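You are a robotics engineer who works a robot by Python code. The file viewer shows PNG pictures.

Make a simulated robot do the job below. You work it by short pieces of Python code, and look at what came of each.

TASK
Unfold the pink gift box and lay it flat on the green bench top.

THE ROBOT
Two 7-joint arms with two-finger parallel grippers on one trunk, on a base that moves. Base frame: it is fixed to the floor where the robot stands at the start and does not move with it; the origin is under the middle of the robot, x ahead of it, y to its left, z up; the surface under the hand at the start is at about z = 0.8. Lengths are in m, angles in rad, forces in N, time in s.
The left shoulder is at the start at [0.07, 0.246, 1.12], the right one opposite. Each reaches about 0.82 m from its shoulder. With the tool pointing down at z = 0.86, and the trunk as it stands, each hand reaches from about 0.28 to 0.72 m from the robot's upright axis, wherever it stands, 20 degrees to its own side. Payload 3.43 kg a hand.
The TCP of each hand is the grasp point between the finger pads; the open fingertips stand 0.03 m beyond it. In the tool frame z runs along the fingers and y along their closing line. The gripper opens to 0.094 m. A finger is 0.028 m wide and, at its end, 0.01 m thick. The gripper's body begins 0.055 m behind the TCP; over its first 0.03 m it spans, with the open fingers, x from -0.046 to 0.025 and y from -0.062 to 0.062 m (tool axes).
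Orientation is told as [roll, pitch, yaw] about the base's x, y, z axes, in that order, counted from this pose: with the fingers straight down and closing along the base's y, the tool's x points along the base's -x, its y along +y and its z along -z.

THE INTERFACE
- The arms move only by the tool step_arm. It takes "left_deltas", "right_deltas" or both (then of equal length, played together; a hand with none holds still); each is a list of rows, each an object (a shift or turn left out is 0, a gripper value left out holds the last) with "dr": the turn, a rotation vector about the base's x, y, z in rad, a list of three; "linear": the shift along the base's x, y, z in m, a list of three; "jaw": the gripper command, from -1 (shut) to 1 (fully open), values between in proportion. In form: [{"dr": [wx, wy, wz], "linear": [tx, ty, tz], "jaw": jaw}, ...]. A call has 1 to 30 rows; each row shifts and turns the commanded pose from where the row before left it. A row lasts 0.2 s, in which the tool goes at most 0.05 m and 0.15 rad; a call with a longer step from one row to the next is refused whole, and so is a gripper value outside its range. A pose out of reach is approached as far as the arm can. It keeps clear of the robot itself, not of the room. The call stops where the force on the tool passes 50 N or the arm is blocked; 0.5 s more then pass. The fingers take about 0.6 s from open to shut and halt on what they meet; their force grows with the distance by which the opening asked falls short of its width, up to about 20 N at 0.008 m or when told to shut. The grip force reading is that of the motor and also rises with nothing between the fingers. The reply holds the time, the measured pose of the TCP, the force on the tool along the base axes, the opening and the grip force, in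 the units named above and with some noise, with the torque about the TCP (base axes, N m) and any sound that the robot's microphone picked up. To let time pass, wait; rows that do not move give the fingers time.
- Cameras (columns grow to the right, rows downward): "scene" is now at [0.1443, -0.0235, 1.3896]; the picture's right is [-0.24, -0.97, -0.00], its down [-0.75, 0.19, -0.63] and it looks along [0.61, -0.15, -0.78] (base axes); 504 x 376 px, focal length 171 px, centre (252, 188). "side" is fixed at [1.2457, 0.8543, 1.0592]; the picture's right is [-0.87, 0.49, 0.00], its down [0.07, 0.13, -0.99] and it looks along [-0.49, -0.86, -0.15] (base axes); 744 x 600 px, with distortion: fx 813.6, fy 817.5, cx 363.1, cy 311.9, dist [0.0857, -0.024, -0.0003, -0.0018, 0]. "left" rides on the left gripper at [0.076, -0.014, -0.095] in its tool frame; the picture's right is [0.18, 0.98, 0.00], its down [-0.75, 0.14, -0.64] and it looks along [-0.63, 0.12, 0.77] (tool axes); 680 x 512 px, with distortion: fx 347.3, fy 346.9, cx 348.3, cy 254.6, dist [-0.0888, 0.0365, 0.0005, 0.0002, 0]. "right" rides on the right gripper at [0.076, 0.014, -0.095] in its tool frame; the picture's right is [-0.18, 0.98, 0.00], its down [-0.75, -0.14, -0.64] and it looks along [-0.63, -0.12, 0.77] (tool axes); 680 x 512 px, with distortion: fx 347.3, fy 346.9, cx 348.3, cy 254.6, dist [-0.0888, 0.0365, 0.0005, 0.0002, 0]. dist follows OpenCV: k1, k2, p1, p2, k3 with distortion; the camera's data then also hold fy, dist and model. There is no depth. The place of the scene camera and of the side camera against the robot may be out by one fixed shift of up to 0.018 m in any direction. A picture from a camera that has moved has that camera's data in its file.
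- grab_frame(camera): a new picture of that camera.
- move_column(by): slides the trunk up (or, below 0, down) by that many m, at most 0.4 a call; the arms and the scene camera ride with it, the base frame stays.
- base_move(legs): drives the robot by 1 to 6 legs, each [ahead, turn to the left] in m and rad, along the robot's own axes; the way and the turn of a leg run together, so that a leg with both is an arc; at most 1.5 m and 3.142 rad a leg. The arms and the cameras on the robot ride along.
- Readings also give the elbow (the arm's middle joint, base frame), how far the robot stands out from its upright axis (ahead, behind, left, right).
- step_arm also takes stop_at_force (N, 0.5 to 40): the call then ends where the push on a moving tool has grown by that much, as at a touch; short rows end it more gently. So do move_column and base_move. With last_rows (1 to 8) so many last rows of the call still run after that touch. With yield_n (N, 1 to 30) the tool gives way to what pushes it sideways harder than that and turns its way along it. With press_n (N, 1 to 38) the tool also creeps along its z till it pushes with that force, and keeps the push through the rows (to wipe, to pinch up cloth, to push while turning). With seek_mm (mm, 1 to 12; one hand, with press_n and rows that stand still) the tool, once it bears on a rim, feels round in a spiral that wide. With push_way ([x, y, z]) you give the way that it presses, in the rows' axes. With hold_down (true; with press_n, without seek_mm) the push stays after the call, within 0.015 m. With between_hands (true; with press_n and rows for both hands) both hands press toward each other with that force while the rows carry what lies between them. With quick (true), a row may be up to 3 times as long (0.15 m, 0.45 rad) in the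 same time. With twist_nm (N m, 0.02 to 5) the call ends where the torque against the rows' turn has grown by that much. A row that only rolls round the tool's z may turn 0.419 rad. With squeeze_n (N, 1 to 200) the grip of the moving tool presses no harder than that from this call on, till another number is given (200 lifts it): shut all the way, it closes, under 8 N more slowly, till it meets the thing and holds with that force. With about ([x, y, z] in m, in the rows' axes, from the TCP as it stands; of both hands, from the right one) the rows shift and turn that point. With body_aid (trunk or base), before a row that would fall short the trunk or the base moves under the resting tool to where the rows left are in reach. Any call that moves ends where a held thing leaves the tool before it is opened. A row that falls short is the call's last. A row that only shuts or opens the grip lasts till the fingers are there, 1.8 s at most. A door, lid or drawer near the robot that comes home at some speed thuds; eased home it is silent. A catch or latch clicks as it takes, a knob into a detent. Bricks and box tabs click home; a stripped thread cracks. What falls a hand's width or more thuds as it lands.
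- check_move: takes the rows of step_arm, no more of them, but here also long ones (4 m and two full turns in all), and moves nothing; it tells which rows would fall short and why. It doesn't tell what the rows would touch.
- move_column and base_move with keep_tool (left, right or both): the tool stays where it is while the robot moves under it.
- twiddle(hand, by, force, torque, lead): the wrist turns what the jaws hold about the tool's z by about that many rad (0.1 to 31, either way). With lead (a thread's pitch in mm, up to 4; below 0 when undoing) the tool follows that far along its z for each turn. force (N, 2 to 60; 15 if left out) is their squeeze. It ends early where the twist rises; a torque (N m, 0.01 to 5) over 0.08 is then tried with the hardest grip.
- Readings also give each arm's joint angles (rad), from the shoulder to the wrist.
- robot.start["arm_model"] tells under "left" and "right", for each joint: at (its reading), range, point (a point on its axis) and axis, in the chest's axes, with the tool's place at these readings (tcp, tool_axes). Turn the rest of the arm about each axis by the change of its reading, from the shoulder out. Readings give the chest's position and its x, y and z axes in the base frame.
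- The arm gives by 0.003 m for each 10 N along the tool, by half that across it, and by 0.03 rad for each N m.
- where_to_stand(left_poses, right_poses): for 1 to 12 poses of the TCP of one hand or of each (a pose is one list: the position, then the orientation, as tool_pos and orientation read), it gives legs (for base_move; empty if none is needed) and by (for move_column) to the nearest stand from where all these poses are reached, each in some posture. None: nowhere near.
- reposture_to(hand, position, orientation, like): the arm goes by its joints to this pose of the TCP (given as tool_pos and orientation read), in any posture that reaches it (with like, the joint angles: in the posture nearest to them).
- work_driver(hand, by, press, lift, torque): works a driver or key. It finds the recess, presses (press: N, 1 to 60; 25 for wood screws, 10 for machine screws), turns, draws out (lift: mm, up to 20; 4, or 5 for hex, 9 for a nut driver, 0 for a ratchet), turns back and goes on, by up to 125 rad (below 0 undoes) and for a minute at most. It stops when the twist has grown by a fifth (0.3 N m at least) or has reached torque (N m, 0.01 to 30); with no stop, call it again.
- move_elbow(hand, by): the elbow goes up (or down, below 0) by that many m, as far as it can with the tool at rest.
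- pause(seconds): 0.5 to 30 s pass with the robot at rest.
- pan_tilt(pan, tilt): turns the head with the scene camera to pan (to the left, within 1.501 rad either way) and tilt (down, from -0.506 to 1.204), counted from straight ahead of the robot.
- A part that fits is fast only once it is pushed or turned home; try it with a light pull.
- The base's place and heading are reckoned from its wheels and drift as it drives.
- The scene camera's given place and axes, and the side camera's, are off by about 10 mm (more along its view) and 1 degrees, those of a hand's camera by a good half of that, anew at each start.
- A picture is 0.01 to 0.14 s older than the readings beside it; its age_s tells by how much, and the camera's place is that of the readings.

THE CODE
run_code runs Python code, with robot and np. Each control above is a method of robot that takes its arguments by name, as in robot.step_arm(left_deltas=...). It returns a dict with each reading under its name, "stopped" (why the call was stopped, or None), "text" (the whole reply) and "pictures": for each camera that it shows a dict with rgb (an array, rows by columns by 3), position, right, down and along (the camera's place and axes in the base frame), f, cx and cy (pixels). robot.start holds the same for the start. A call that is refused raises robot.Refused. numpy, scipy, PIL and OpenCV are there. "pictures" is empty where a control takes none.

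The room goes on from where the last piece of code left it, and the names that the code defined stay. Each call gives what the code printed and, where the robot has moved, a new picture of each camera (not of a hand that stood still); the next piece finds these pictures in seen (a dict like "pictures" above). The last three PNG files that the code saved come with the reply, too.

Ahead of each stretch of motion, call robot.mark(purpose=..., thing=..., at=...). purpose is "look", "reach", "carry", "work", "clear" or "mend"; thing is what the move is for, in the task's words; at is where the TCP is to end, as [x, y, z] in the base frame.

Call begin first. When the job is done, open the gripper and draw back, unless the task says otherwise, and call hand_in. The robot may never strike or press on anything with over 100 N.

Request:
begin()

```text
The code runs in /workdir/runs/start0.
time: 0.0
left_tool_pos: [0.5652, 0.0578, 1.0409]
left_orientation: [0.0, -0.001, -0.001]
left_ft_force: [0.7, -0.5, 0.8]
left_ft_torque: [0.0, 0.01, -0.03]
left_width: 0.0942
left_grasp_force: 0.1
left_joint angles: [2.44, -0.105, 0.442, 1.255, 0.192, -1.435, 0.897]
left_elbow: [0.279, 0.2037, 1.3238]
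right_tool_pos: [0.4036, -0.2362, 1.0368]
right_orientation: [-0.001, -0.001, 0.001]
right_ft_force: [0.1, -0.6, -0.3]
right_ft_torque: [0.0, 0.01, -0.02]
right_width: 0.094
right_grasp_force: 0.0
right_joint angles: [2.96, 0.609, 0.321, 2.155, -0.351, -1.314, 1.002]
right_elbow: [0.14, -0.4027, 1.3542]
trunk travel left (down, up): [-0.7, 0.14]
robot x, y, heading: [-0.0001, 0.0017, -0.001]
stands out: [0.625, 0.272, 0.309, 0.48]
chest position: [-0.0004, -0.0005, 1.1198]
chest axes: [[1.0, 0.0, -0.0001], [0.0, 1.0, 0.0001], [0.0001, -0.0001, 1.0]]
head pan, tilt: [-0.243, 0.888]
at 0 s; pictures: scene, right, left, side
```

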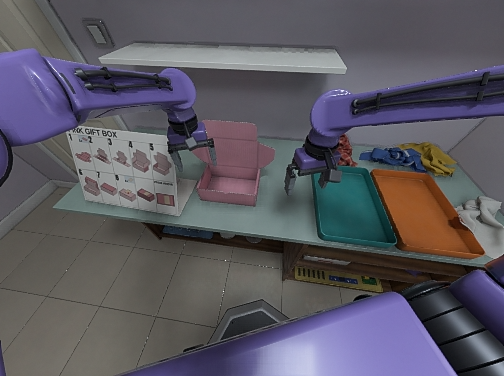

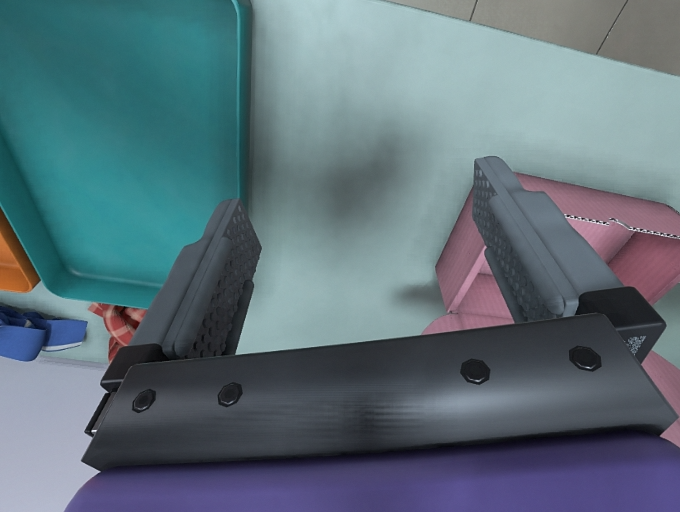

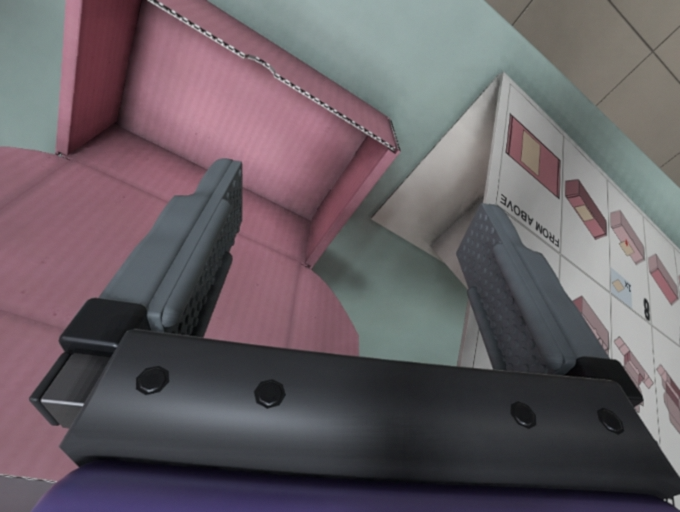

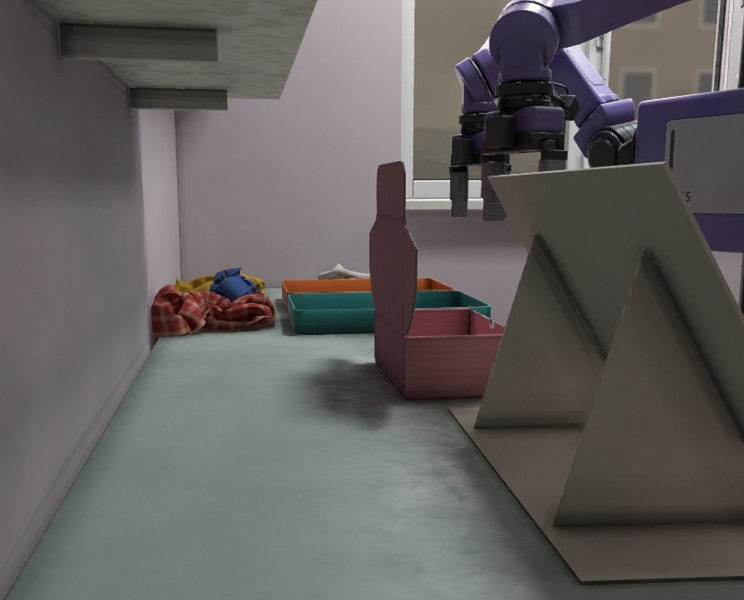

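```python
from PIL import Image
import numpy as np, cv2
S=robot.start
print(S.keys())
P=S['pictures']
for k,v in P.items():
    print(k,{a:b for a,b in v.items() if a!='rgb'})
def crop(p,box,sc,name):
    im=Image.fromarray(np.asarray(p['rgb']).astype(np.uint8)).crop(box)
    im=im.resize((int(im.width*sc),int(im.height*sc)),Image.BICUBIC); im.save(name)
crop(P['scene'],(55,115,200,225),8,'a.png')
crop(P['scene'],(175,105,295,220),8,'b.png')
crop(P['left'],(40,0,420,300),3,'c.png')
print(S['arm_model'])
```

```text
dict_keys(['stopped', 'text', 'time', 'left_tool_pos', 'left_orientation', 'left_ft_force', 'left_ft_torque', 'left_width', 'left_grasp_force', 'left_joint angles', 'left_elbow', 'right_tool_pos', 'right_orientation', 'right_ft_force', 'right_ft_torque', 'right_width', 'right_grasp_force', 'right_joint angles', 'right_elbow', 'trunk travel left (down, up)', 'robot x, y, heading', 'stands out', 'chest position', 'chest axes', 'head pan, tilt', 'pictures', 'arm_model'])
scene {'position': array([ 0.1443, -0.0235,  1.3896]), 'right': array([-2.407e-01, -9.706e-01, -1.000e-04]), 'down': array([-0.7538,  0.187 , -0.63  ]), 'along': array([ 0.6114, -0.1516, -0.7766]), 'f': 171.3, 'cx': 252.0, 'cy': 188.0, 'age_s': 0.028}
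right {'position': array([ 0.3269, -0.221 ,  1.1313]), 'right': array([ 1.851e-01,  9.827e-01, -4.000e-04]), 'down': array([ 0.7528, -0.1416,  0.6428]), 'along': array([ 0.6317, -0.1193, -0.7661]), 'f': 347.3, 'cx': 348.3, 'cy': 254.6, 'fy': 346.9, 'dist': array([-0.0888,  0.0365,  0.0005,  0.0002,  0.    ]), 'model': 'radial', 'age_s': 0.026}
left {'position': array([0.4888, 0.0455, 1.1363]), 'right': array([-1.851e-01,  9.827e-01,  2.000e-04]), 'down': array([0.7528, 0.1417, 0.6429]), 'along': array([ 0.6317,  0.1191, -0.766 ]), 'f': 347.3, 'cx': 348.3, 'cy': 254.6, 'fy': 346.9, 'dist': array([-0.0888,  0.0365,  0.0005,  0.0002,  0.    ]), 'model': 'radial', 'age_s': 0.027}
side {'position': array([1.2457, 0.8543, 1.0592]), 'right': array([-0.8691,  0.4947,  0.    ]), 'down': array([ 0.0724,  0.1273, -0.9892]), 'along': array([-0.4893, -0.8597, -0.1465]), 'f': 813.6, 'cx': 363.1, 'cy': 311.9, 'fy': 817.5, 'dist': array([ 0.0857, -0.024 , -0.0003, -0.0018,  0.    ]), 'model': 'radial', 'age_s': 0.035}
{'left': {'at': [2.4391, -0.1042, 0.44174, 1.25472, 0.19129, -1.43501, 0.8964], 'range': [[-1.15192, 2.96706], [-0.40143, 2.56563], [-2.56563, 2.56563], [0.03491, 2.51327], [-2.86234, 2.86234], [-2.86234, 2.86234], [-3.00197, 3.00197]], 'point': [[0.0698, 0.1772, 0.0001], [0.0698, 0.2464, 0.0001], [0.1257, 0.2374, 0.066], [0.2755, 0.2037, 0.2016], [0.3761, 0.158, 0.1911], [0.5645, 0.0587, 0.1112], [0.5646, 0.0587, 0.0562]], 'axis': [[0.0, -1.0, 0.0001], [-0.7634, 0.0001, 0.646], [-0.6425, 0.104, -0.7592], [0.3871, 0.8991, -0.2045], [-0.8283, 0.4365, 0.3513], [-0.6767, -0.5405, 0.4999], [-0.0005, 0.0001, 1.0]], 'slides': [False, False, False, False, False, False, False], 'tcp': [0.5646, 0.0586, -0.0788], 'tool_axes': [[-1.0, 0.0001, -0.0005], [0.0001, 1.0, -0.0001], [0.0005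, -0.0001, -1.0]]}, 'right': {'at': [2.96008, 0.60842, 0.32097, 2.15618, -0.35029, -1.31353, 1.00199], 'range': [[-1.15192, 2.96706], [-0.40143, 2.56563], [-2.56563, 2.56563], [0.03491, 2.51327], [-2.86234, 2.86234], [-2.86234, 2.86234], [-3.00197, 3.00197]], 'point': [[0.0698, -0.1769, 0.0001], [0.0698, -0.2462, 0.0001], [0.0827, -0.2958, 0.0702], [0.1414, -0.404, 0.234], [0.2383, -0.357, 0.2068], [0.4028, -0.2361, 0.1066], [0.4028, -0.2361, 0.0516]], 'axis': [[0.0, -1.0, 0.0001], [0.9836, 0.0, -0.1804], [0.148, -0.5715, 0.8071], [-0.2124, 0.7787, 0.5904], [0.7233, 0.5315, -0.4409], [0.7297, -0.4665, -0.4998], [0.0003, -0.0002, -1.0]], 'slides': [False, False, False, False, False, False, False], 'tcp': [0.4028, -0.2361, -0.0834], 'tool_axes': [[-1.0, 0.0001, -0.0003], [0.0001, 1.0, -0.0002], [0.0003, -0.0002, -1.0]]}}
at 0 s; pictures: a.png, b.png, c.png
```

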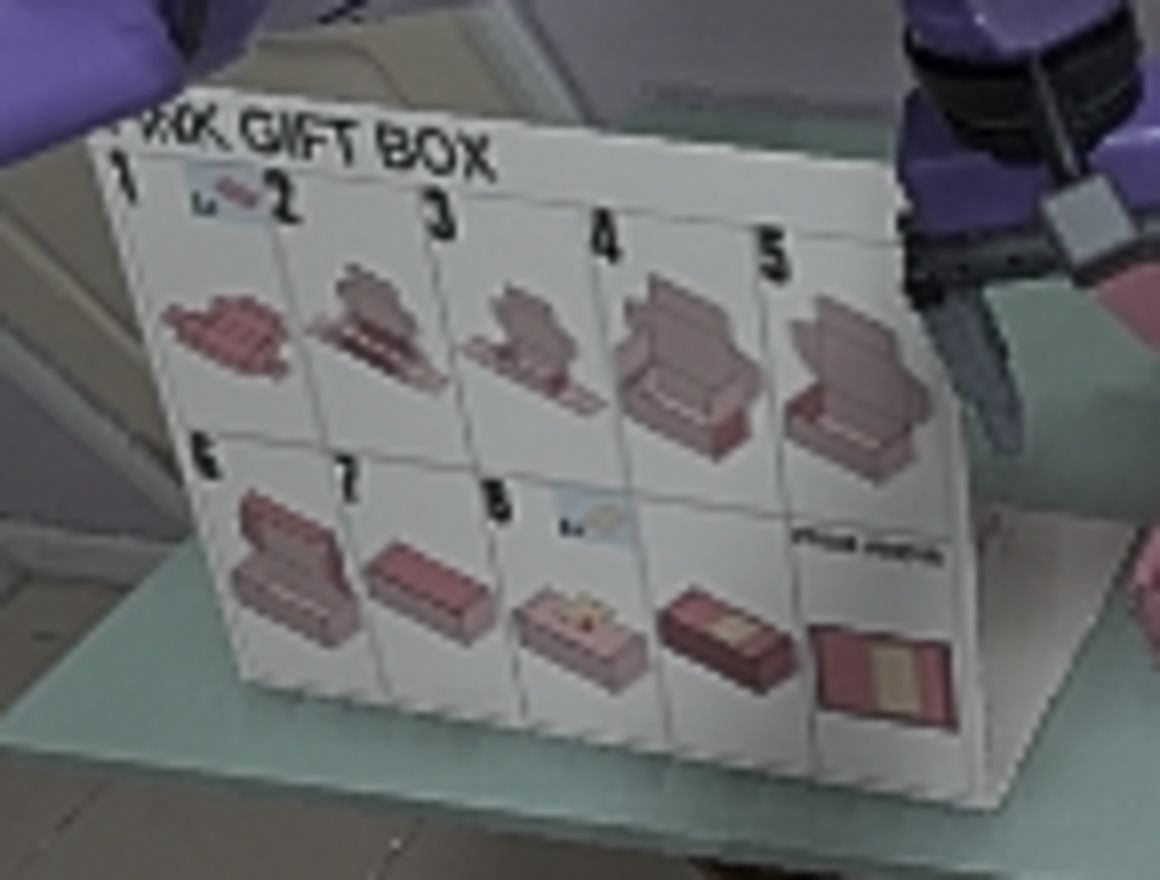

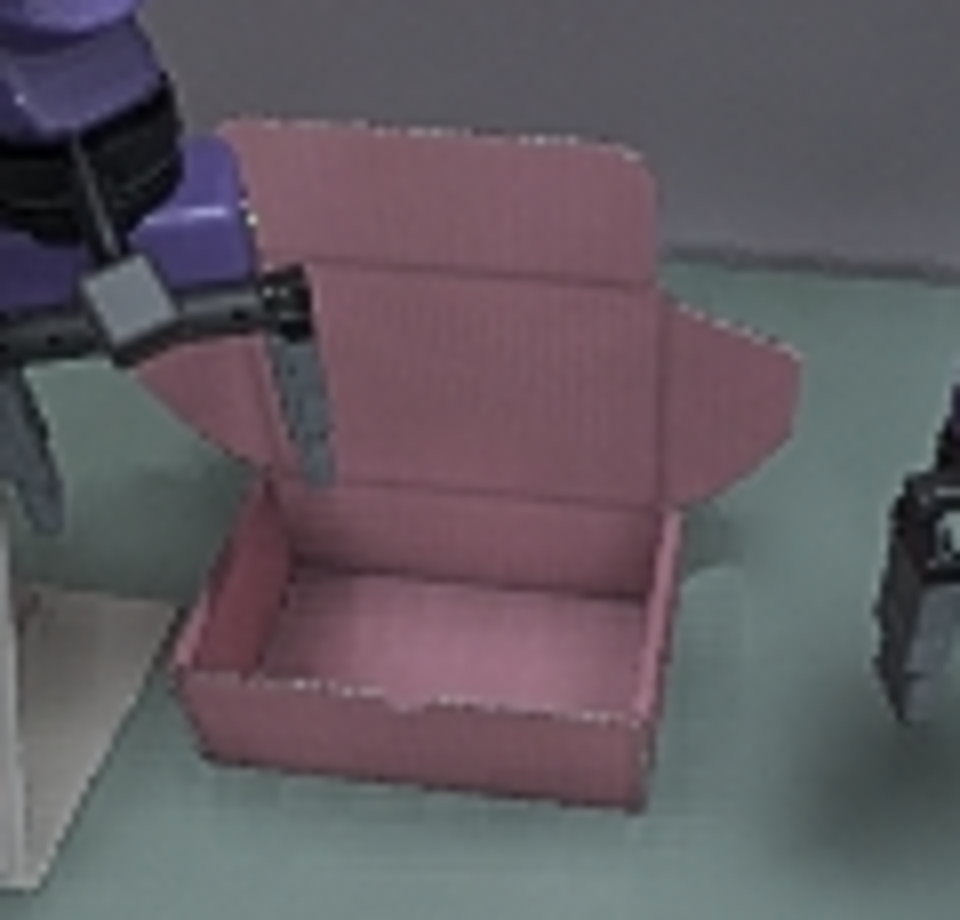

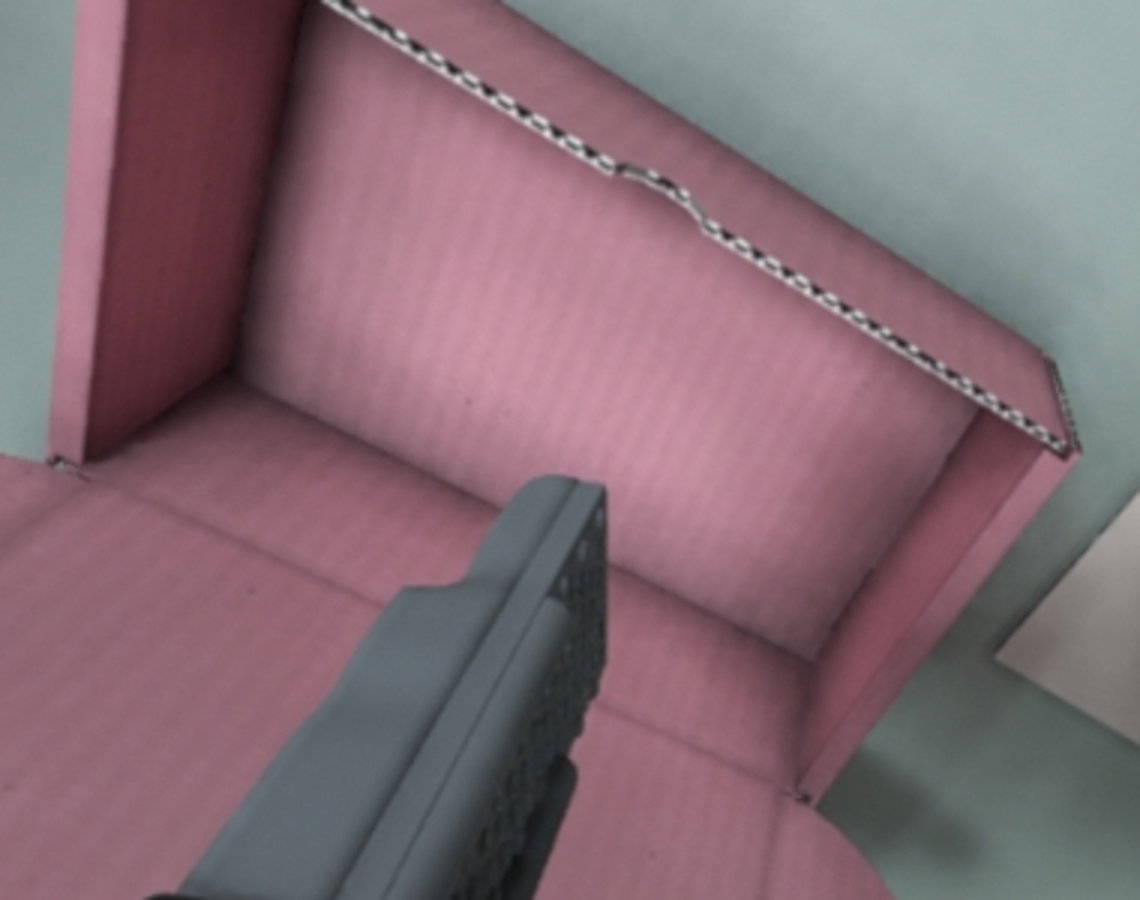

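```python
def grid(p,box,sc,name,step=10,gamma=1.0):
    from PIL import ImageDraw
    a=np.asarray(p['rgb']).astype(np.float32)/255
    a=(a**gamma*255).astype(np.uint8)
    im=Image.fromarray(a).crop(box)
    im=im.resize((int(im.width*sc),int(im.height*sc)),Image.BICUBIC)
    d=ImageDraw.Draw(im)
    for x in range((box[0]//step+1)*step,box[2],step):
        X=(x-box[0]+0.5)*sc; d.line([(X,0),(X,8)],fill=(255,255,0)); d.text((X+2,8),str(x),fill=(255,255,0))
    for y in range((box[1]//step+1)*step,box[3],step):
        Y=(y-box[1]+0.5)*sc; d.line([(0,Y),(8,Y)],fill=(255,255,0)); d.text((10,Y-4),str(y),fill=(255,255,0))
    im.save(name)
def avg(cam,n=6):
    ps=[robot.grab_frame(camera=cam) for i in range(n)]
    ps=[p['pictures'][cam] if 'pictures' in p else p for p in ps]
    q=dict(ps[-1]); q['rgb']=np.mean([np.asarray(p['rgb']).astype(float) for p in ps],0).astype(np.uint8)
    return q
P0={c:avg(c) for c in ['scene','side','left','right']}
grid(P0['side'],(360,150,540,420),4,'a.png',20,0.7)
grid(P0['right'],(410,140,680,360),4,'b.png',20,0.8)
grid(P0['left'],(30,0,430,300),3,'c.png',20,0.8)
```

```text
at 0 s; pictures: a.png, b.png, c.png
```

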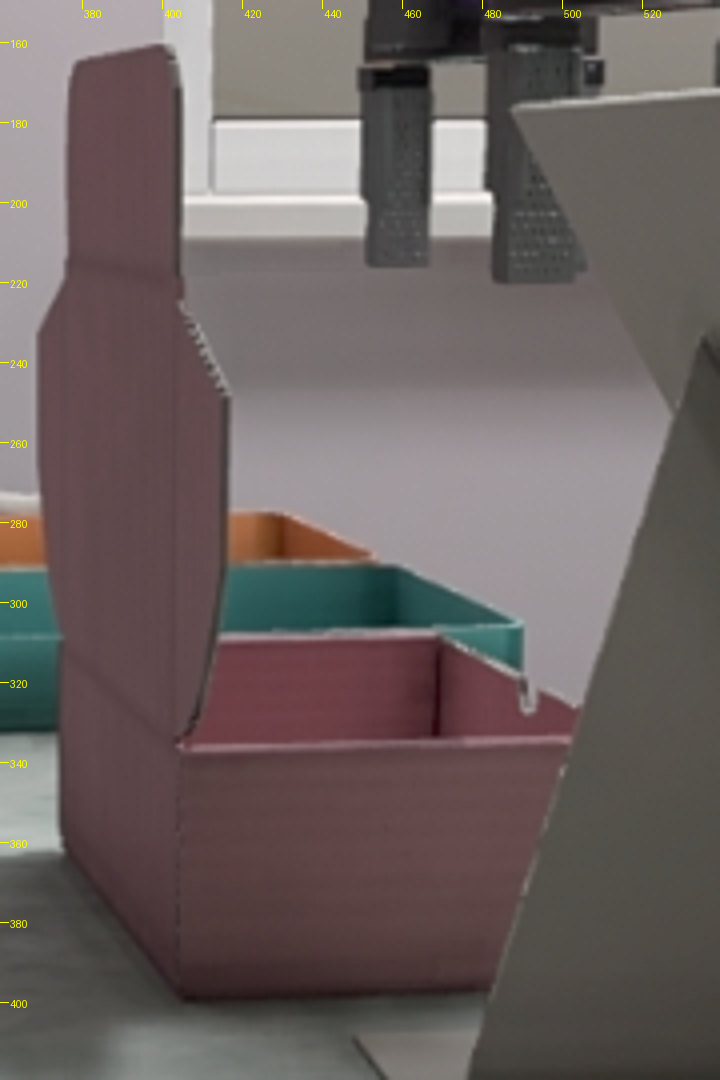

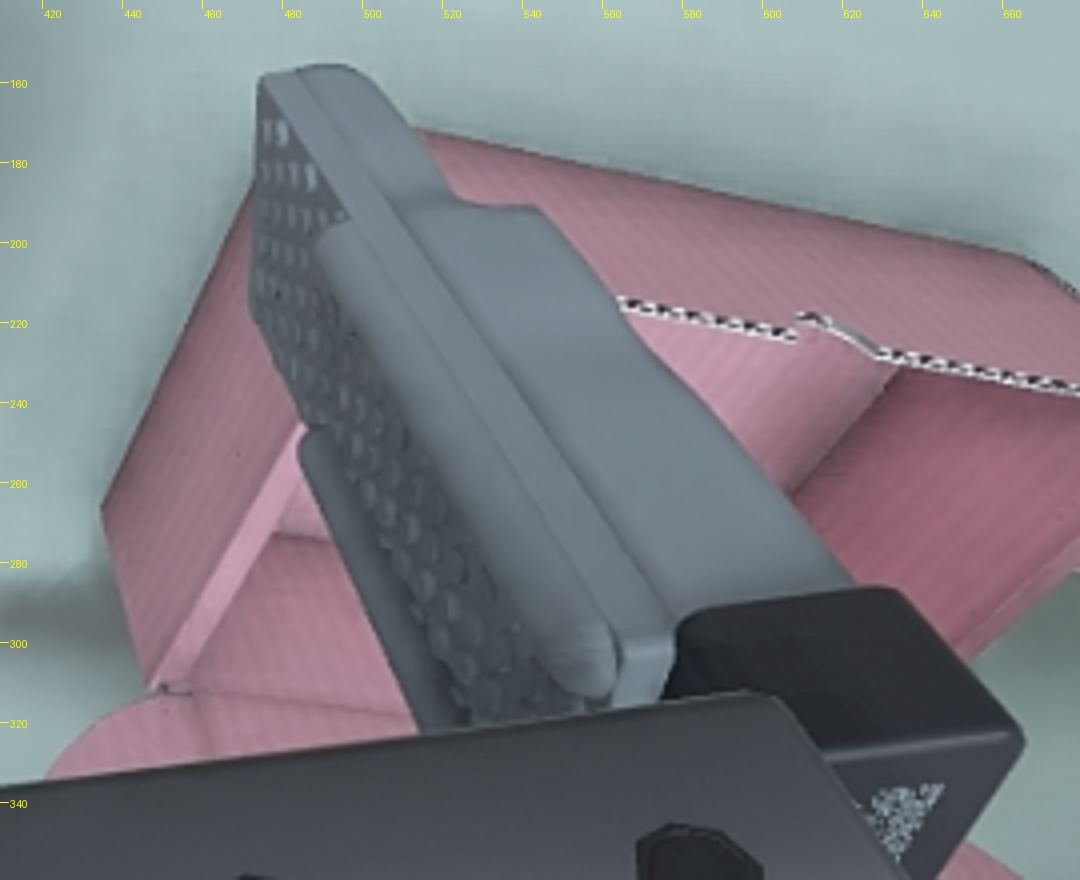

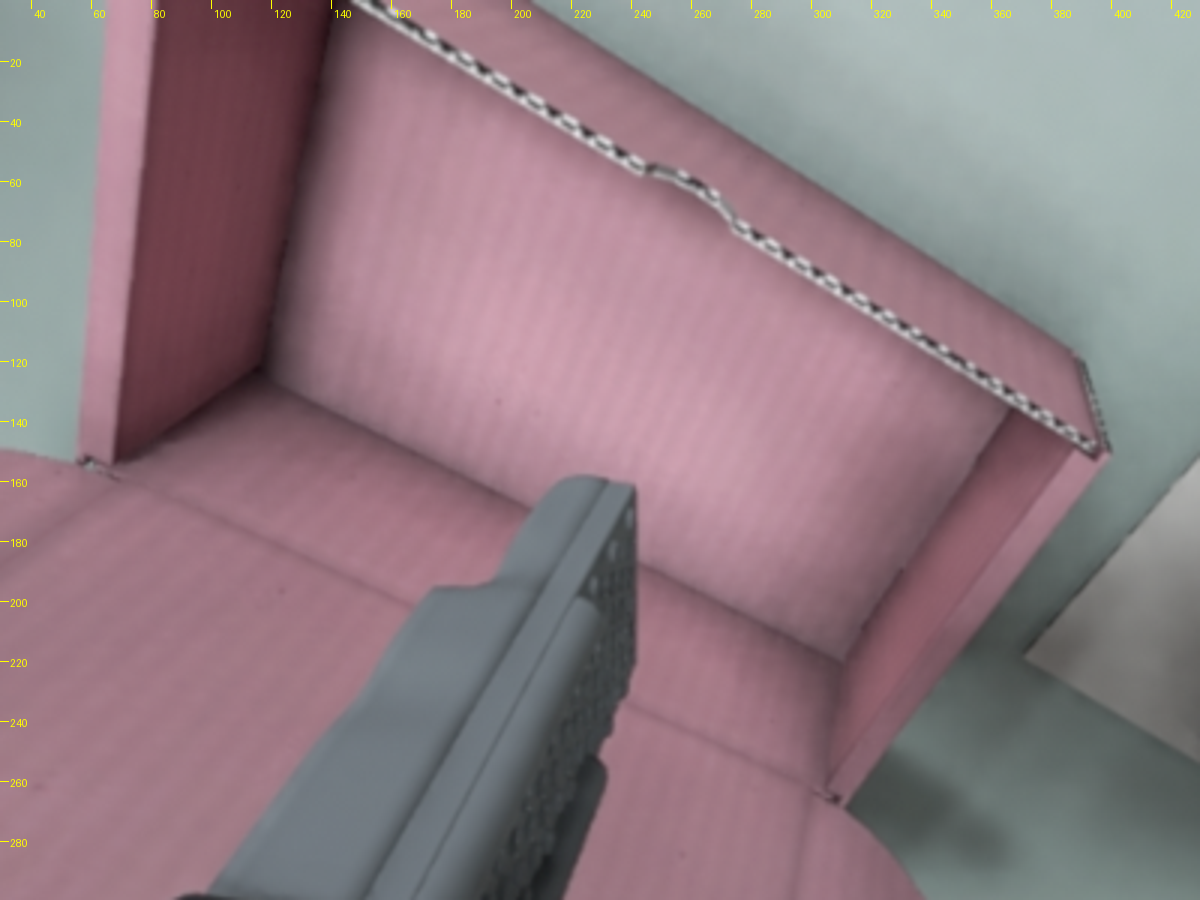

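```python
def Kd(p):
    K=np.array([[p['f'],0,p['cx']],[0,p.get('fy',p['f']),p['cy']],[0,0,1.]])
    return K,np.array(p.get('dist',np.zeros(5)),float)
def ray(p,u,v):
    K,D=Kd(p)
    x,y=cv2.undistortPoints(np.array([[[u,v]]],float),K,D)[0,0]
    d=x*np.array(p['right'])+y*np.array(p['down'])+np.array(p['along'])
    return np.array(p['position']),d/np.linalg.norm(d)
def onz(p,u,v,z):
    o,d=ray(p,u,v); return o+d*(z-o[2])/d[2]
def proj(p,X):
    K,D=Kd(p); X=np.atleast_2d(X)-np.array(p['position'])
    C=np.stack([X@np.array(p['right']),X@np.array(p['down']),X@np.array(p['along'])],1)
    return cv2.projectPoints(C.astype(float),np.zeros(3),np.zeros(3),K,D)[0][:,0]
def tri(*obs):
    A=np.zeros((3,3));b=np.zeros(3);R=[]
    for p,u,v in obs:
        o,d=ray(p,u,v);M=np.eye(3)-np.outer(d,d);A+=M;b+=M@o;R.append((o,M))
    X=np.linalg.solve(A,b)
    return X.round(4),[round(float(np.linalg.norm(M@(X-o))),4) for o,M in R]
np.set_printoptions(precision=4,suppress=True)
L,R,Sc,Sd=P0['left'],P0['right'],P0['scene'],P0['side']
print('back right top outer',tri((L,55.5,153),(R,447,311)),tri((L,55.5,153),(R,447,311),(Sc,259.7,168.3),(Sd,374.5,311)))
print('notch R',tri((L,245,57),(R,608,223)))
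print('notch L',tri((L,275,75),(R,629,227.5)))
print('front left bottom',tri((L,388,117),(R,665,203.5)))
print('back left top',tri((L,311,268),(Sd,404,336)))
print('back right bottom',tri((R,435,267),(Sd,375,361)))
for z in [0.86,0.87,0.88]:
  print(z,[onz(L,u,v,z) for u,v in [(55.5,153),(311,268),(399,150),(65,0)]])
for z in [0.8]:
  print('floor',[onz(L,u,v,z) for u,v in [(117,122),(311,221),(388,117),(371,218)]])
  print('floorR',[onz(R,u,v,z) for u,v in [(435,267),(665,203.5),(513,171.5)]])
  print('scene',[onz(Sc,u,v,z) for u,v in [(200.5,199.5),(255,205.5)]])
  print('side',[onz(Sd,u,v,z) for u,v in [(375,361),(404.5,399),(448,409)]])
```

```text
back right top outer (array([ 0.6391, -0.1677,  0.8772]), [0.001, 0.001]) (array([ 0.639 , -0.1724,  0.8807]), [0.0052, 0.0059, 0.0074, 0.0041])
notch R (array([ 0.5453, -0.0158,  0.8741]), [0.0004, 0.0004])
notch L (array([0.5533, 0.0053, 0.8753]), [0.0006, 0.0006])
front left bottom (array([0.5903, 0.1027, 0.8004]), [0.001, 0.001])
back left top (array([0.7259, 0.049 , 0.8852]), [0.0056, 0.0056])
back right bottom (array([ 0.639 , -0.1693,  0.8072]), [0.0038, 0.0038])
0.86 [array([ 0.6502, -0.1829,  0.86  ]), array([0.7426, 0.0526, 0.86  ]), array([0.5966, 0.1089, 0.86  ]), array([ 0.5339, -0.1377,  0.86  ])]
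0.87 [array([ 0.6443, -0.1746,  0.87  ]), array([0.7334, 0.0523, 0.87  ]), array([0.5927, 0.1066, 0.87  ]), array([ 0.5323, -0.131 ,  0.87  ])]
0.88 [array([ 0.6385, -0.1664,  0.88  ]), array([0.7242, 0.052 , 0.88  ]), array([0.5888, 0.1043, 0.88  ]), array([ 0.5306, -0.1244,  0.88  ])]
floor [array([ 0.6399, -0.1587,  0.8   ]), array([0.7237, 0.0453, 0.8   ]), array([0.5896, 0.1033, 0.8   ]), array([0.7066, 0.1134, 0.8   ])]
floorR [array([ 0.6413, -0.1665,  0.8   ]), array([0.5916, 0.1028, 0.8   ]), array([ 0.5194, -0.0803,  0.8   ])]
scene [array([0.6002, 0.0865, 0.8   ]), array([ 0.516 , -0.1283,  0.8   ])]
side [array([ 0.6192, -0.2092,  0.8   ]), array([0.7044, 0.0092, 0.8   ]), array([0.6844, 0.0751, 0.8   ])]
at 0 s; pictures: none, as the robot has not moved
```

```python
O=np.array([0.6145,-0.0315,0.8]); th=np.radians(-21.5)
U=np.array([np.cos(th),np.sin(th),0]);V=np.array([-np.sin(th),np.cos(th),0]);Z=np.array([0,0,1.])
def B(u,v,z=0): return O+u*U+v*V+z*Z
def toB(X): X=np.array(X)-O; return np.array([X@U,X@V,X[2]])
def ortho(p,z,name,ur=(-0.35,0.55),vr=(-0.6,0.6),res=0.001,step=0.05,gamma=0.8,ret=False):
    us=np.arange(ur[1],ur[0],-res);vs=np.arange(vr[1],vr[0],-res)
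    UU,VV=np.meshgrid(us,vs,indexing='ij')
    X=O+UU[...,None]*U+VV[...,None]*V+z*Z
    Xf=X.reshape(-1,3); rel=Xf-np.array(p['position'])
    C=np.stack([rel@np.array(p['right']),rel@np.array(p['down']),rel@np.array(p['along'])],1)
    K,D=Kd(p); x=C[:,0]/C[:,2];y=C[:,1]/C[:,2];r2=x*x+y*y
    k=1+D[0]*r2+D[1]*r2*r2
    xd=x*k+2*D[2]*x*y+D[3]*(r2+2*x*x);yd=y*k+D[2]*(r2+2*y*y)+2*D[3]*x*y
    px=np.stack([K[0,0]*xd+K[0,2],K[1,1]*yd+K[1,2]],1); px[C[:,2]<=0.01]=-10
    m=px.reshape(len(us),len(vs),2).astype(np.float32)
    im=cv2.remap(np.asarray(p['rgb']).astype(np.uint8),m[...,0],m[...,1],cv2.INTER_CUBIC)
    im=((im/255.)**gamma*255).astype(np.uint8).copy()
    for u in np.arange(np.ceil(ur[0]/step),ur[1]/step)*step:
        r=int(round((ur[1]-u)/res)); ov=im.copy(); cv2.line(ov,(0,r),(im.shape[1],r),(255,255,0),1); im=cv2.addWeighted(ov,0.25,im,0.75,0); cv2.putText(im,'%.2f'%u,(0,r),0,0.4,(255,255,0))
    for v in np.arange(np.ceil(vr[0]/step),vr[1]/step)*step:
        c=int(round((vr[1]-v)/res)); ov=im.copy(); cv2.line(ov,(c,0),(c,im.shape[0]),(255,255,0),1); im=cv2.addWeighted(ov,0.25,im,0.75,0); cv2.putText(im,'%.2f'%v,(c,12),0,0.4,(255,255,0))
    Image.fromarray(im).save(name)
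ortho(Sc,0,'a.png');ortho(R,0,'b.png');ortho(L,0,'c.png')
```

```text
at 0 s; pictures: a.png, b.png, c.png
```

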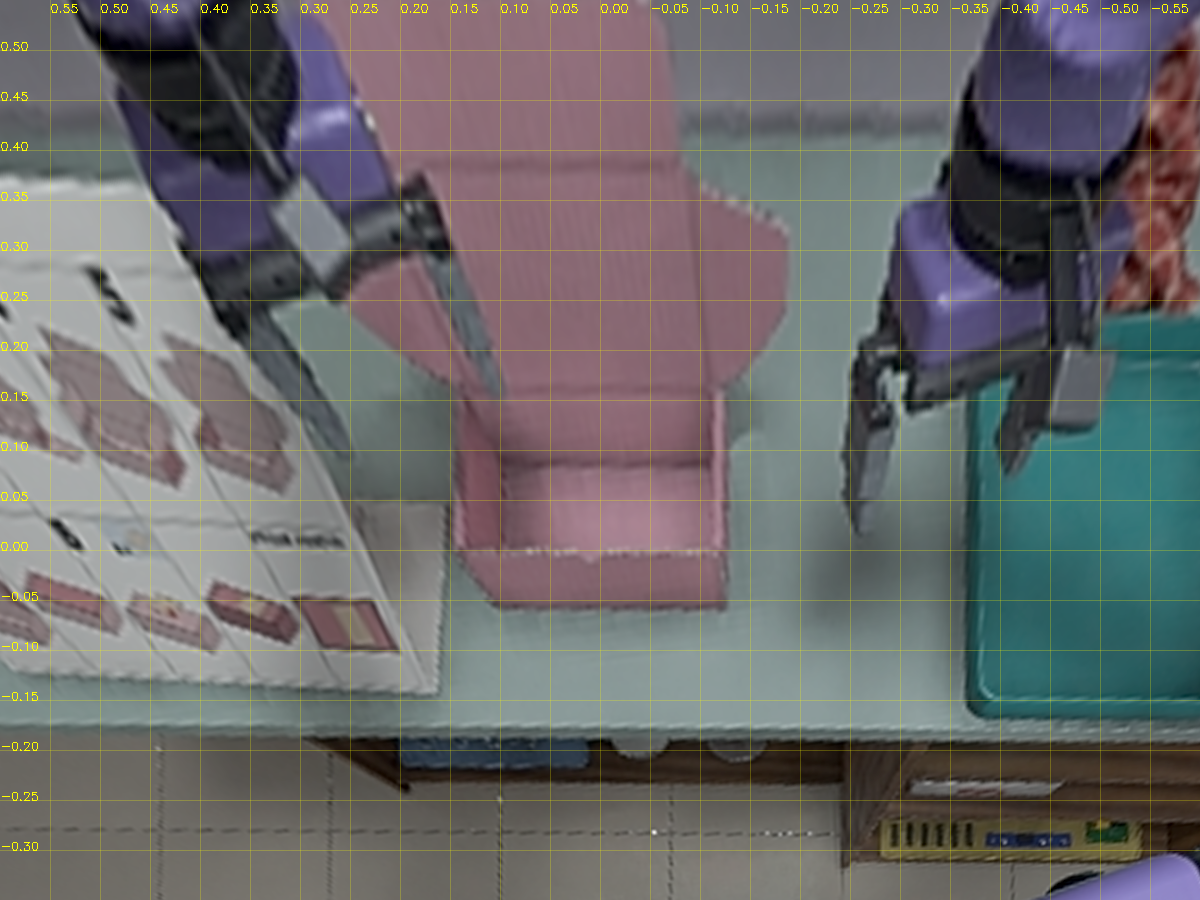

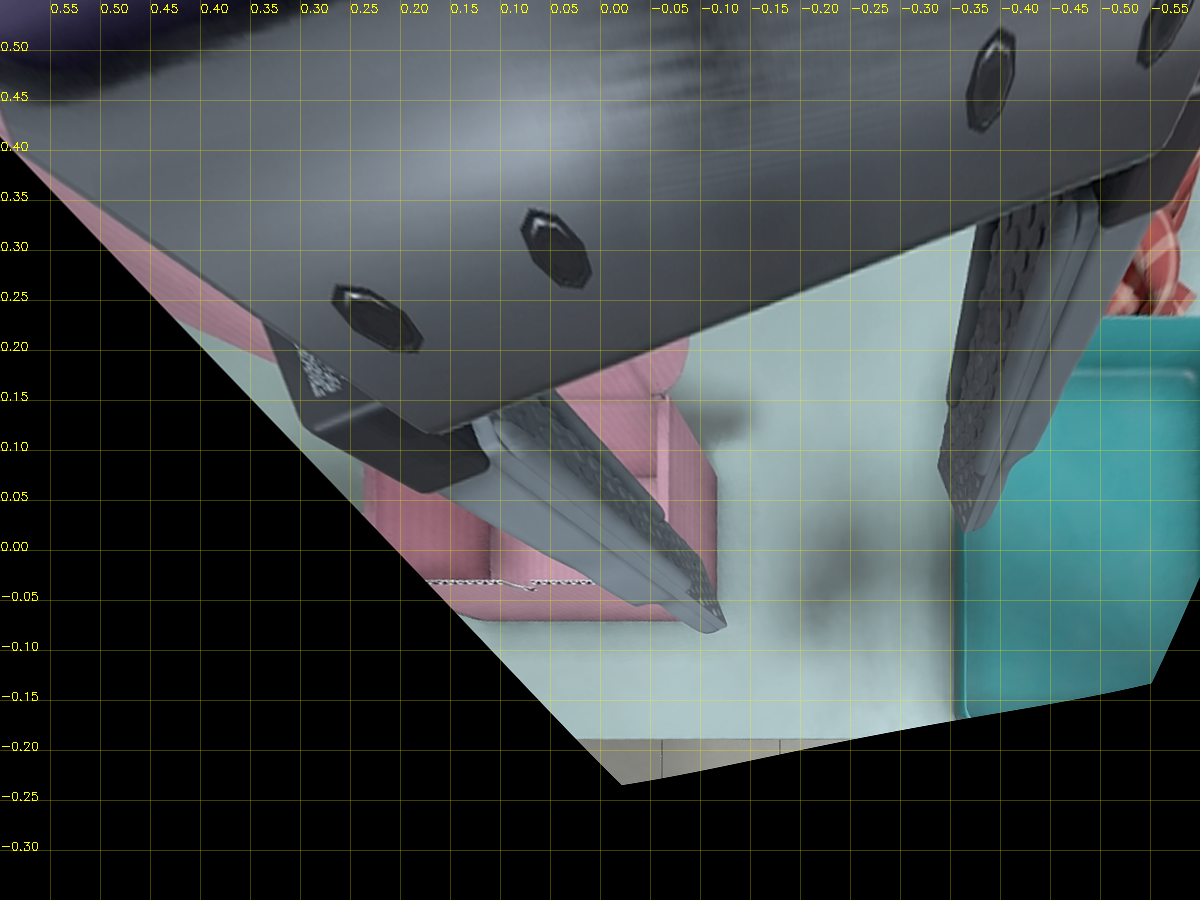

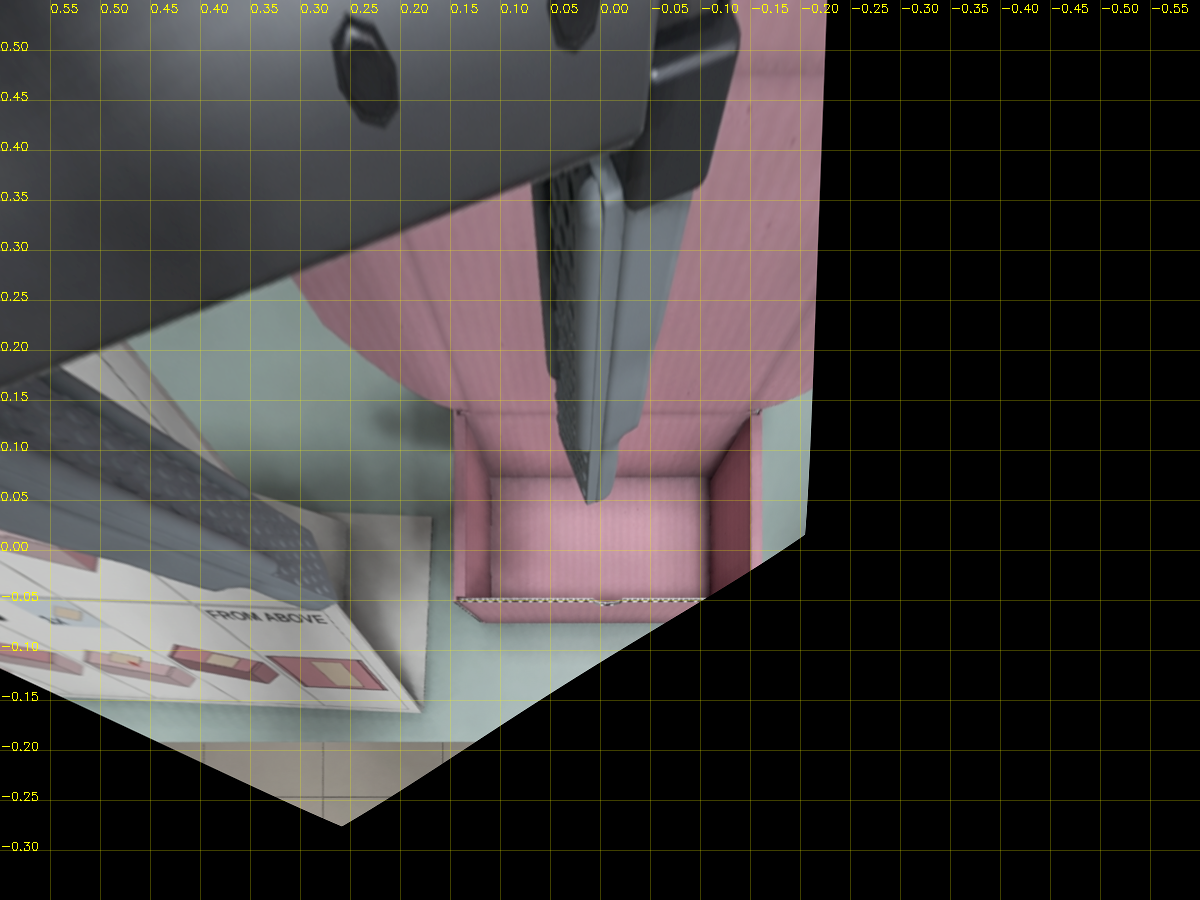

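```python
print('tray side cam',[toB(onz(Sd,u,v,0.8)) for u,v in [(295,334),(372,332)]], 'wall',[toB(onz(Sd,u,v,0.8)) for u,v in [(157,338),(5,595)]],'card',[toB(onz(Sd,u,v,0.803)) for u,v in [(448,409),(581,580)]],'box',[toB(onz(Sd,u,v,0.8)) for u,v in [(375,361),(404.5,399)]],'rag',[toB(onz(Sd,u,v,0.8)) for u,v in [(160,337),(270,327)]])
ortho(Sc,0.05,'a.png',ur=(-0.3,0.5),vr=(-0.7,0.3))
ortho(R,0.05,'b.png',ur=(-0.3,0.5),vr=(-0.7,0.3))
def rect(u0,u1,v0,v1,n=14):
    a=np.linspace(0,1,n)
    return np.concatenate([np.c_[u0+(u1-u0)*a,v0+0*a],np.c_[u0+(u1-u0)*a,v1+0*a],np.c_[u0+0*a,v0+(v1-v0)*a],np.c_[u1+0*a,v0+(v1-v0)*a]])
pts=np.concatenate([rect(-.07,.07,-.277,.277,50),rect(-.148,-.072,-.185,.185,30),rect(.072,.148,-.185,.185,30),rect(.17,.27,-.18,.18),rect(.29,.362,-.108,.108)])
def sdbox(p,u0,u1,v0,v1):
    du=np.maximum(u0-p[...,0],p[...,0]-u1);dv=np.maximum(v0-p[...,1],p[...,1]-v1)
    return np.where((du>0)&(dv>0),np.hypot(du,dv),np.maximum(du,dv))
def clear(p):
    return np.minimum.reduce([sdbox(p,-.165,.035,.168,.6),sdbox(p,-.17,.2,-.7,-.355),sdbox(p,.2,.45,-.8,-.45),0.405-p[...,0],p[...,0]+.19]).min(-1)
for a in range(-100,50,5):
    c,s=np.cos(np.radians(a)),np.sin(np.radians(a))
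    q=pts@np.array([[c,s],[-s,c]])
    G=np.stack(np.meshgrid(np.arange(-.08,.2,.005),np.arange(-.2,.1,.005),indexing='ij'),-1).reshape(-1,2)
    cl=clear(q[None]+G[:,None]); i=cl.argmax(); print(a,G[i],round(cl[i],4))
```

```text
tray side cam [array([ 0.1776, -0.4216,  0.    ]), array([ 0.0343, -0.4226,  0.    ])] wall [array([ 0.4223, -0.4164,  0.    ]), array([0.4198, 0.5213, 0.    ])] card [array([0.0287, 0.1356, 0.003 ]), array([0.0456, 0.5644, 0.003 ])] box [array([ 0.0695, -0.1636,  0.    ]), array([0.0688, 0.0708, 0.    ])] rag [array([ 0.4181, -0.4259,  0.    ]), array([ 0.2206, -0.5064,  0.    ])]
-100 [0.08  0.005] -0.0153
-95 [0.09 0.01] -0.0056
-90 [0.095 0.015] 0.005
-85 [0.1  0.02] 0.005
-80 [0.1   0.025] 0.0047
-75 [0.11 0.03] 0.0066
-70 [0.11 0.03] 0.0079
-65 [0.115 0.03 ] 0.0094
-60 [0.1   0.025] 0.0092
-55 [0.09 0.01] 0.0112
-50 [ 0.08 -0.02] 0.0096
-45 [ 0.065 -0.025] 0.0077
-40 [ 0.055 -0.04 ] 0.001
-35 [ 0.05  -0.055] -0.0035
-30 [ 0.03  -0.065] -0.0012
-25 [ 0.025 -0.07 ] 0.0027
-20 [ 0.025 -0.065] 0.0019
-15 [ 0.035 -0.075] -0.0076
-10 [ 0.045 -0.085] -0.0153
-5 [-0.045 -0.095] -0.022
0 [-0.055 -0.095] -0.017
5 [ 0.05 -0.09] -0.0171
10 [ 0.035 -0.09 ] -0.0199
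15 [ 0.045 -0.09 ] -0.0207
20 [ 0.05 -0.09] -0.0223
25 [ 0.005 -0.095] -0.0206
30 [ 0.02  -0.095] -0.0149
35 [ 0.035 -0.095] -0.0071
40 [ 0.05  -0.095] 0.0028
45 [ 0.065 -0.11 ] 0.0077
at 0 s; pictures: a.png, b.png
```

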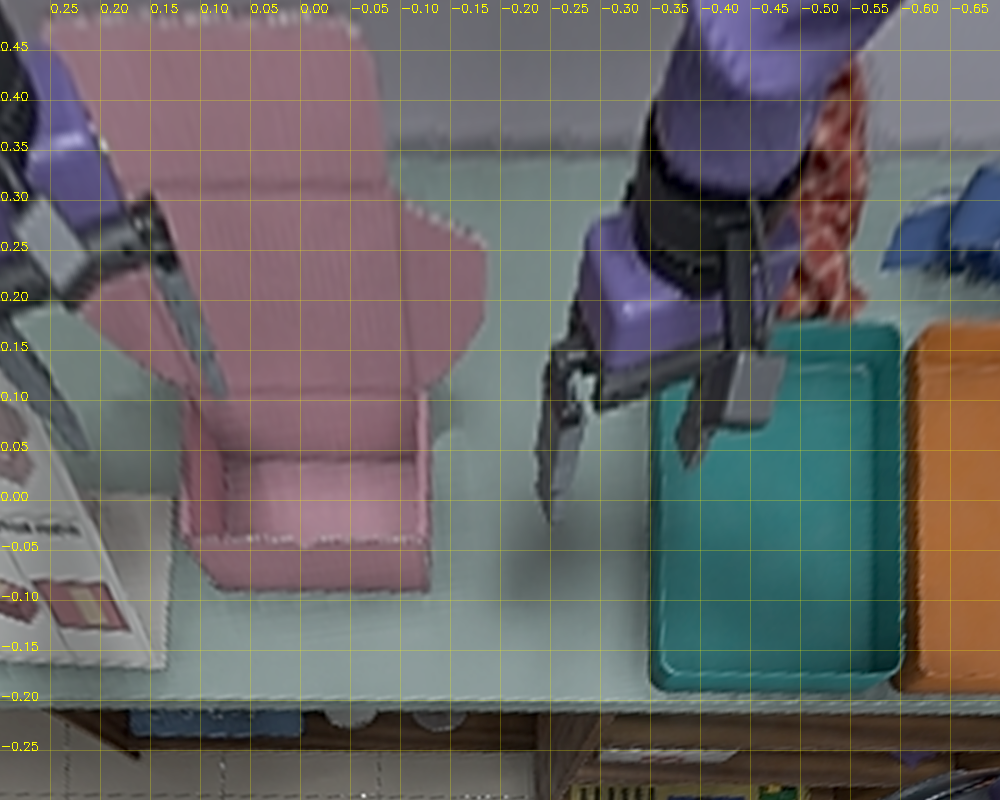

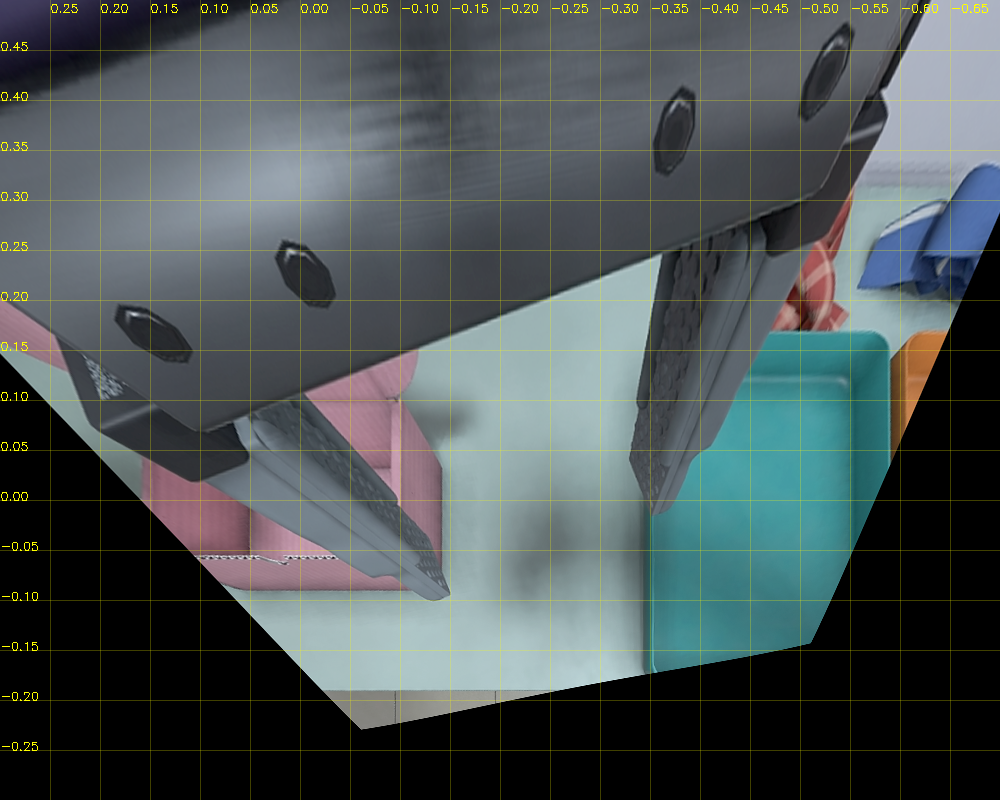

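```python
def onu(p,x,y,u):
    o,d=ray(p,x,y); t=(u-(o-O)@U)/(d@U); return toB(o+t*d)
def onv(p,x,y,v):
    o,d=ray(p,x,y); t=(v-(o-O)@V)/(d@V); return toB(o+t*d)
print('lid scene',[onu(Sc,x,y,0.082) for x,y in [(257,123),(257.5,140.5),(258,168),(275,149),(274,159),(259,142),(203,120)]])
print('lid side',[onv(Sd,x,y,0.075) for x,y in [(403,160),(404,220),(404,336),(404.5,399)]])
print('card top',onv(Sd,488,176,0.14), 'scene',onv(Sc,167,135,0.17))
print('shelf',[onu(Sd,x,y,0.42) for x,y in [(131,88),(60,24),(131,108),(60,57)]])
print('shelf front corner', tri((Sd,279,98),(Sc,346,70)), toB(tri((Sd,279,98),(Sc,346,70))[0]))
def clear(p,cs=0):
    return np.minimum.reduce([sdbox(p,-.165,.035,.168+cs,.6),sdbox(p,-.175,.17,-.7,-.348),sdbox(p,.19,.45,-.8,-.39),0.41-p[...,0],p[...,0]+.19]).min(-1)
for a in range(-180,180,10):
    c,s=np.cos(np.radians(a)),np.sin(np.radians(a))
    q=pts@np.array([[c,s],[-s,c]])
    G=np.stack(np.meshgrid(np.arange(-.08,.28,.005),np.arange(-.2,.1,.005),indexing='ij'),-1).reshape(-1,2)
    cl=clear(q[None]+G[:,None]); i=cl.argmax()
    cl2=clear(q[None]+G[:,None],0.04); j=cl2.argmax(); print(a,G[i],round(cl[i],4),G[j],round(cl2[j],4))
```

```text
lid scene [array([ 0.082 , -0.1122,  0.2845]), array([ 0.082 , -0.1155,  0.2162]), array([ 0.082 , -0.1211,  0.0787]), array([ 0.082 , -0.182 ,  0.1849]), array([ 0.082 , -0.1831,  0.136 ]), array([ 0.082 , -0.1212,  0.2103]), array([0.082 , 0.0735, 0.2814])]
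lid side [array([0.0737, 0.075 , 0.2952]), array([0.0719, 0.075 , 0.224 ]), array([0.0708, 0.075 , 0.0812]), array([0.0696, 0.075 , 0.0011])]
card top [-0.0126  0.14    0.2753] scene [-0.0003  0.17    0.2685]
shelf [array([ 0.42  , -0.2007,  0.4025]), array([0.42  , 0.258 , 0.4027]), array([ 0.42  , -0.1893,  0.3738]), array([0.42  , 0.2676, 0.3734])]
shelf front corner (array([ 0.6668, -0.4487,  1.2111]), [0.0007, 0.0007]) [ 0.2016 -0.369   0.4111]
-180 [ 0.2  -0.04] 0.028 [ 0.215 -0.025] 0.043
-170 [ 0.21 -0.05] 0.0221 [ 0.21 -0.05] 0.0221
-160 [ 0.2   -0.075] 0.0077 [ 0.195 -0.075] 0.0079
-150 [ 0.185 -0.06 ] -0.0029 [ 0.185 -0.05 ] 0.0043
-140 [ 0.185 -0.045] -0.0124 [ 0.18 -0.03] -0.0023
-130 [ 0.18 -0.03] -0.0287 [ 0.115 -0.01 ] -0.0137
-120 [ 0.11  -0.005] -0.0261 [0.13  0.015] -0.0061
-110 [0.145 0.01 ] -0.0213 [0.085 0.015] -0.0141
-100 [0.13  0.005] -0.0165 [0.1  0.03] 0.0001
-90 [0.09  0.015] 0.001 [0.11  0.035] 0.021
-80 [0.12 0.03] 0.0027 [0.11  0.045] 0.0151
-70 [0.12  0.035] 0.0058 [0.11  0.045] 0.0158
-60 [0.105 0.01 ] 0.0141 [0.1  0.02] 0.0151
-50 [ 0.08 -0.01] 0.0128 [ 0.08 -0.01] 0.0128
-40 [ 0.06  -0.035] 0.0016 [ 0.055 -0.025] 0.0083
-30 [ 0.035 -0.065] -0.0012 [ 0.035 -0.055] 0.0043
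-20 [ 0.03 -0.06] 0.0029 [ 0.025 -0.055] 0.0079
-10 [ 0.045 -0.075] -0.0148 [-0.015 -0.07 ] -0.0069
0 [-0.06 -0.09] -0.019 [-0.04 -0.07] 0.001
10 [ 0.05  -0.085] -0.0219 [ 0.04  -0.065] -0.006
20 [ 0.055 -0.085] -0.0251 [ 0.01 -0.07] -0.0062
30 [ 0.015 -0.09 ] -0.0169 [ 0.035 -0.07 ] 0.0031
40 [ 0.055 -0.095] 0.005 [ 0.055 -0.09 ] 0.0083
50 [ 0.08 -0.1 ] 0.0128 [ 0.08 -0.1 ] 0.0128
60 [ 0.1   -0.115] 0.0151 [ 0.1   -0.115] 0.0151
70 [ 0.115 -0.16 ] 0.0108 [ 0.11 -0.15] 0.0158
80 [ 0.11 -0.17] 0.0151 [ 0.11 -0.17] 0.0151
90 [ 0.09  -0.195] 0.001 [ 0.11  -0.175] 0.021
100 [ 0.12  -0.175] -0.0063 [ 0.11 -0.16] 0.0101
110 [ 0.14  -0.155] -0.0143 [ 0.125 -0.145] 0.0007
120 [ 0.145 -0.145] -0.0213 [ 0.13  -0.135] -0.0079
130 [ 0.175 -0.135] -0.0227 [ 0.115 -0.125] -0.0137
140 [ 0.13 -0.12] -0.0292 [ 0.15 -0.1 ] -0.0092
150 [ 0.165 -0.09 ] -0.0169 [ 0.185 -0.07 ] 0.0031
160 [ 0.215 -0.085] -0.0108 [ 0.2  -0.06] 0.0039
170 [ 0.215 -0.065] 0.0088 [ 0.21 -0.05] 0.0221
at 0 s; pictures: none, as the robot has not moved
```

```python
from scipy.spatial.transform import Rotation as Rot
R0=np.diag([-1.,1,-1])
def Rof(o): return Rot.from_euler('xyz',o).as_matrix()@R0
from PIL import ImageDraw
def overlay(p,pts3,box,sc,name,lines=(),gamma=0.8,step=10):
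    grid(p,box,sc,name,step,gamma); im=Image.open(name); d=ImageDraw.Draw(im)
    px=(proj(p,np.array(pts3))-np.array(box[:2])+0.5)*sc
    for x,y in px: d.ellipse([x-3,y-3,x+3,y+3],outline=(255,0,0))
    for i,j in lines: d.line([tuple(px[i]),tuple(px[j])],fill=(0,255,0))
    im.save(name)
def tips(st,h):
    Rm=Rof(st[h+'_orientation']);t=np.array(st[h+'_tool_pos']);w=st[h+'_width']/2
    return [t+Rm@np.array([x,s*w,0.03]) for s in(-1,1) for x in (0.014,-0.014)]
for h,p in (('right',R),('left',L)): print(h,proj(p,tips(S,h)))
overlay(R,tips(S,'right'),(180,180,290,290),8,'a.png')
overlay(R,tips(S,'right'),(440,140,550,250),8,'b.png')
a=Image.open('a.png');b=Image.open('b.png');c=Image.new('RGB',(1760,880));c.paste(a,(0,0));c.paste(b,(880,0));c.save('c1.png')
overlay(L,tips(S,'left'),(170,140,280,250),8,'a.png')
overlay(L,tips(S,'left'),(430,185,540,295),8,'b.png')
a=Image.open('a.png');b=Image.open('b.png');c=Image.new('RGB',(1760,880));c.paste(a,(0,0));c.paste(b,(880,0));c.save('c2.png')
import os; os.remove('a.png');os.remove('b.png')
```

```text
right [[229.1578 197.0744]
 [252.8814 248.4953]
 [459.9728 157.3683]
 [459.3296 217.0533]]
left [[229.4078 154.4526]
 [230.8437 214.3278]
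 [460.9436 194.0958]
 [437.8973 245.8223]]
at 0 s; pictures: c1.png, c2.png
```

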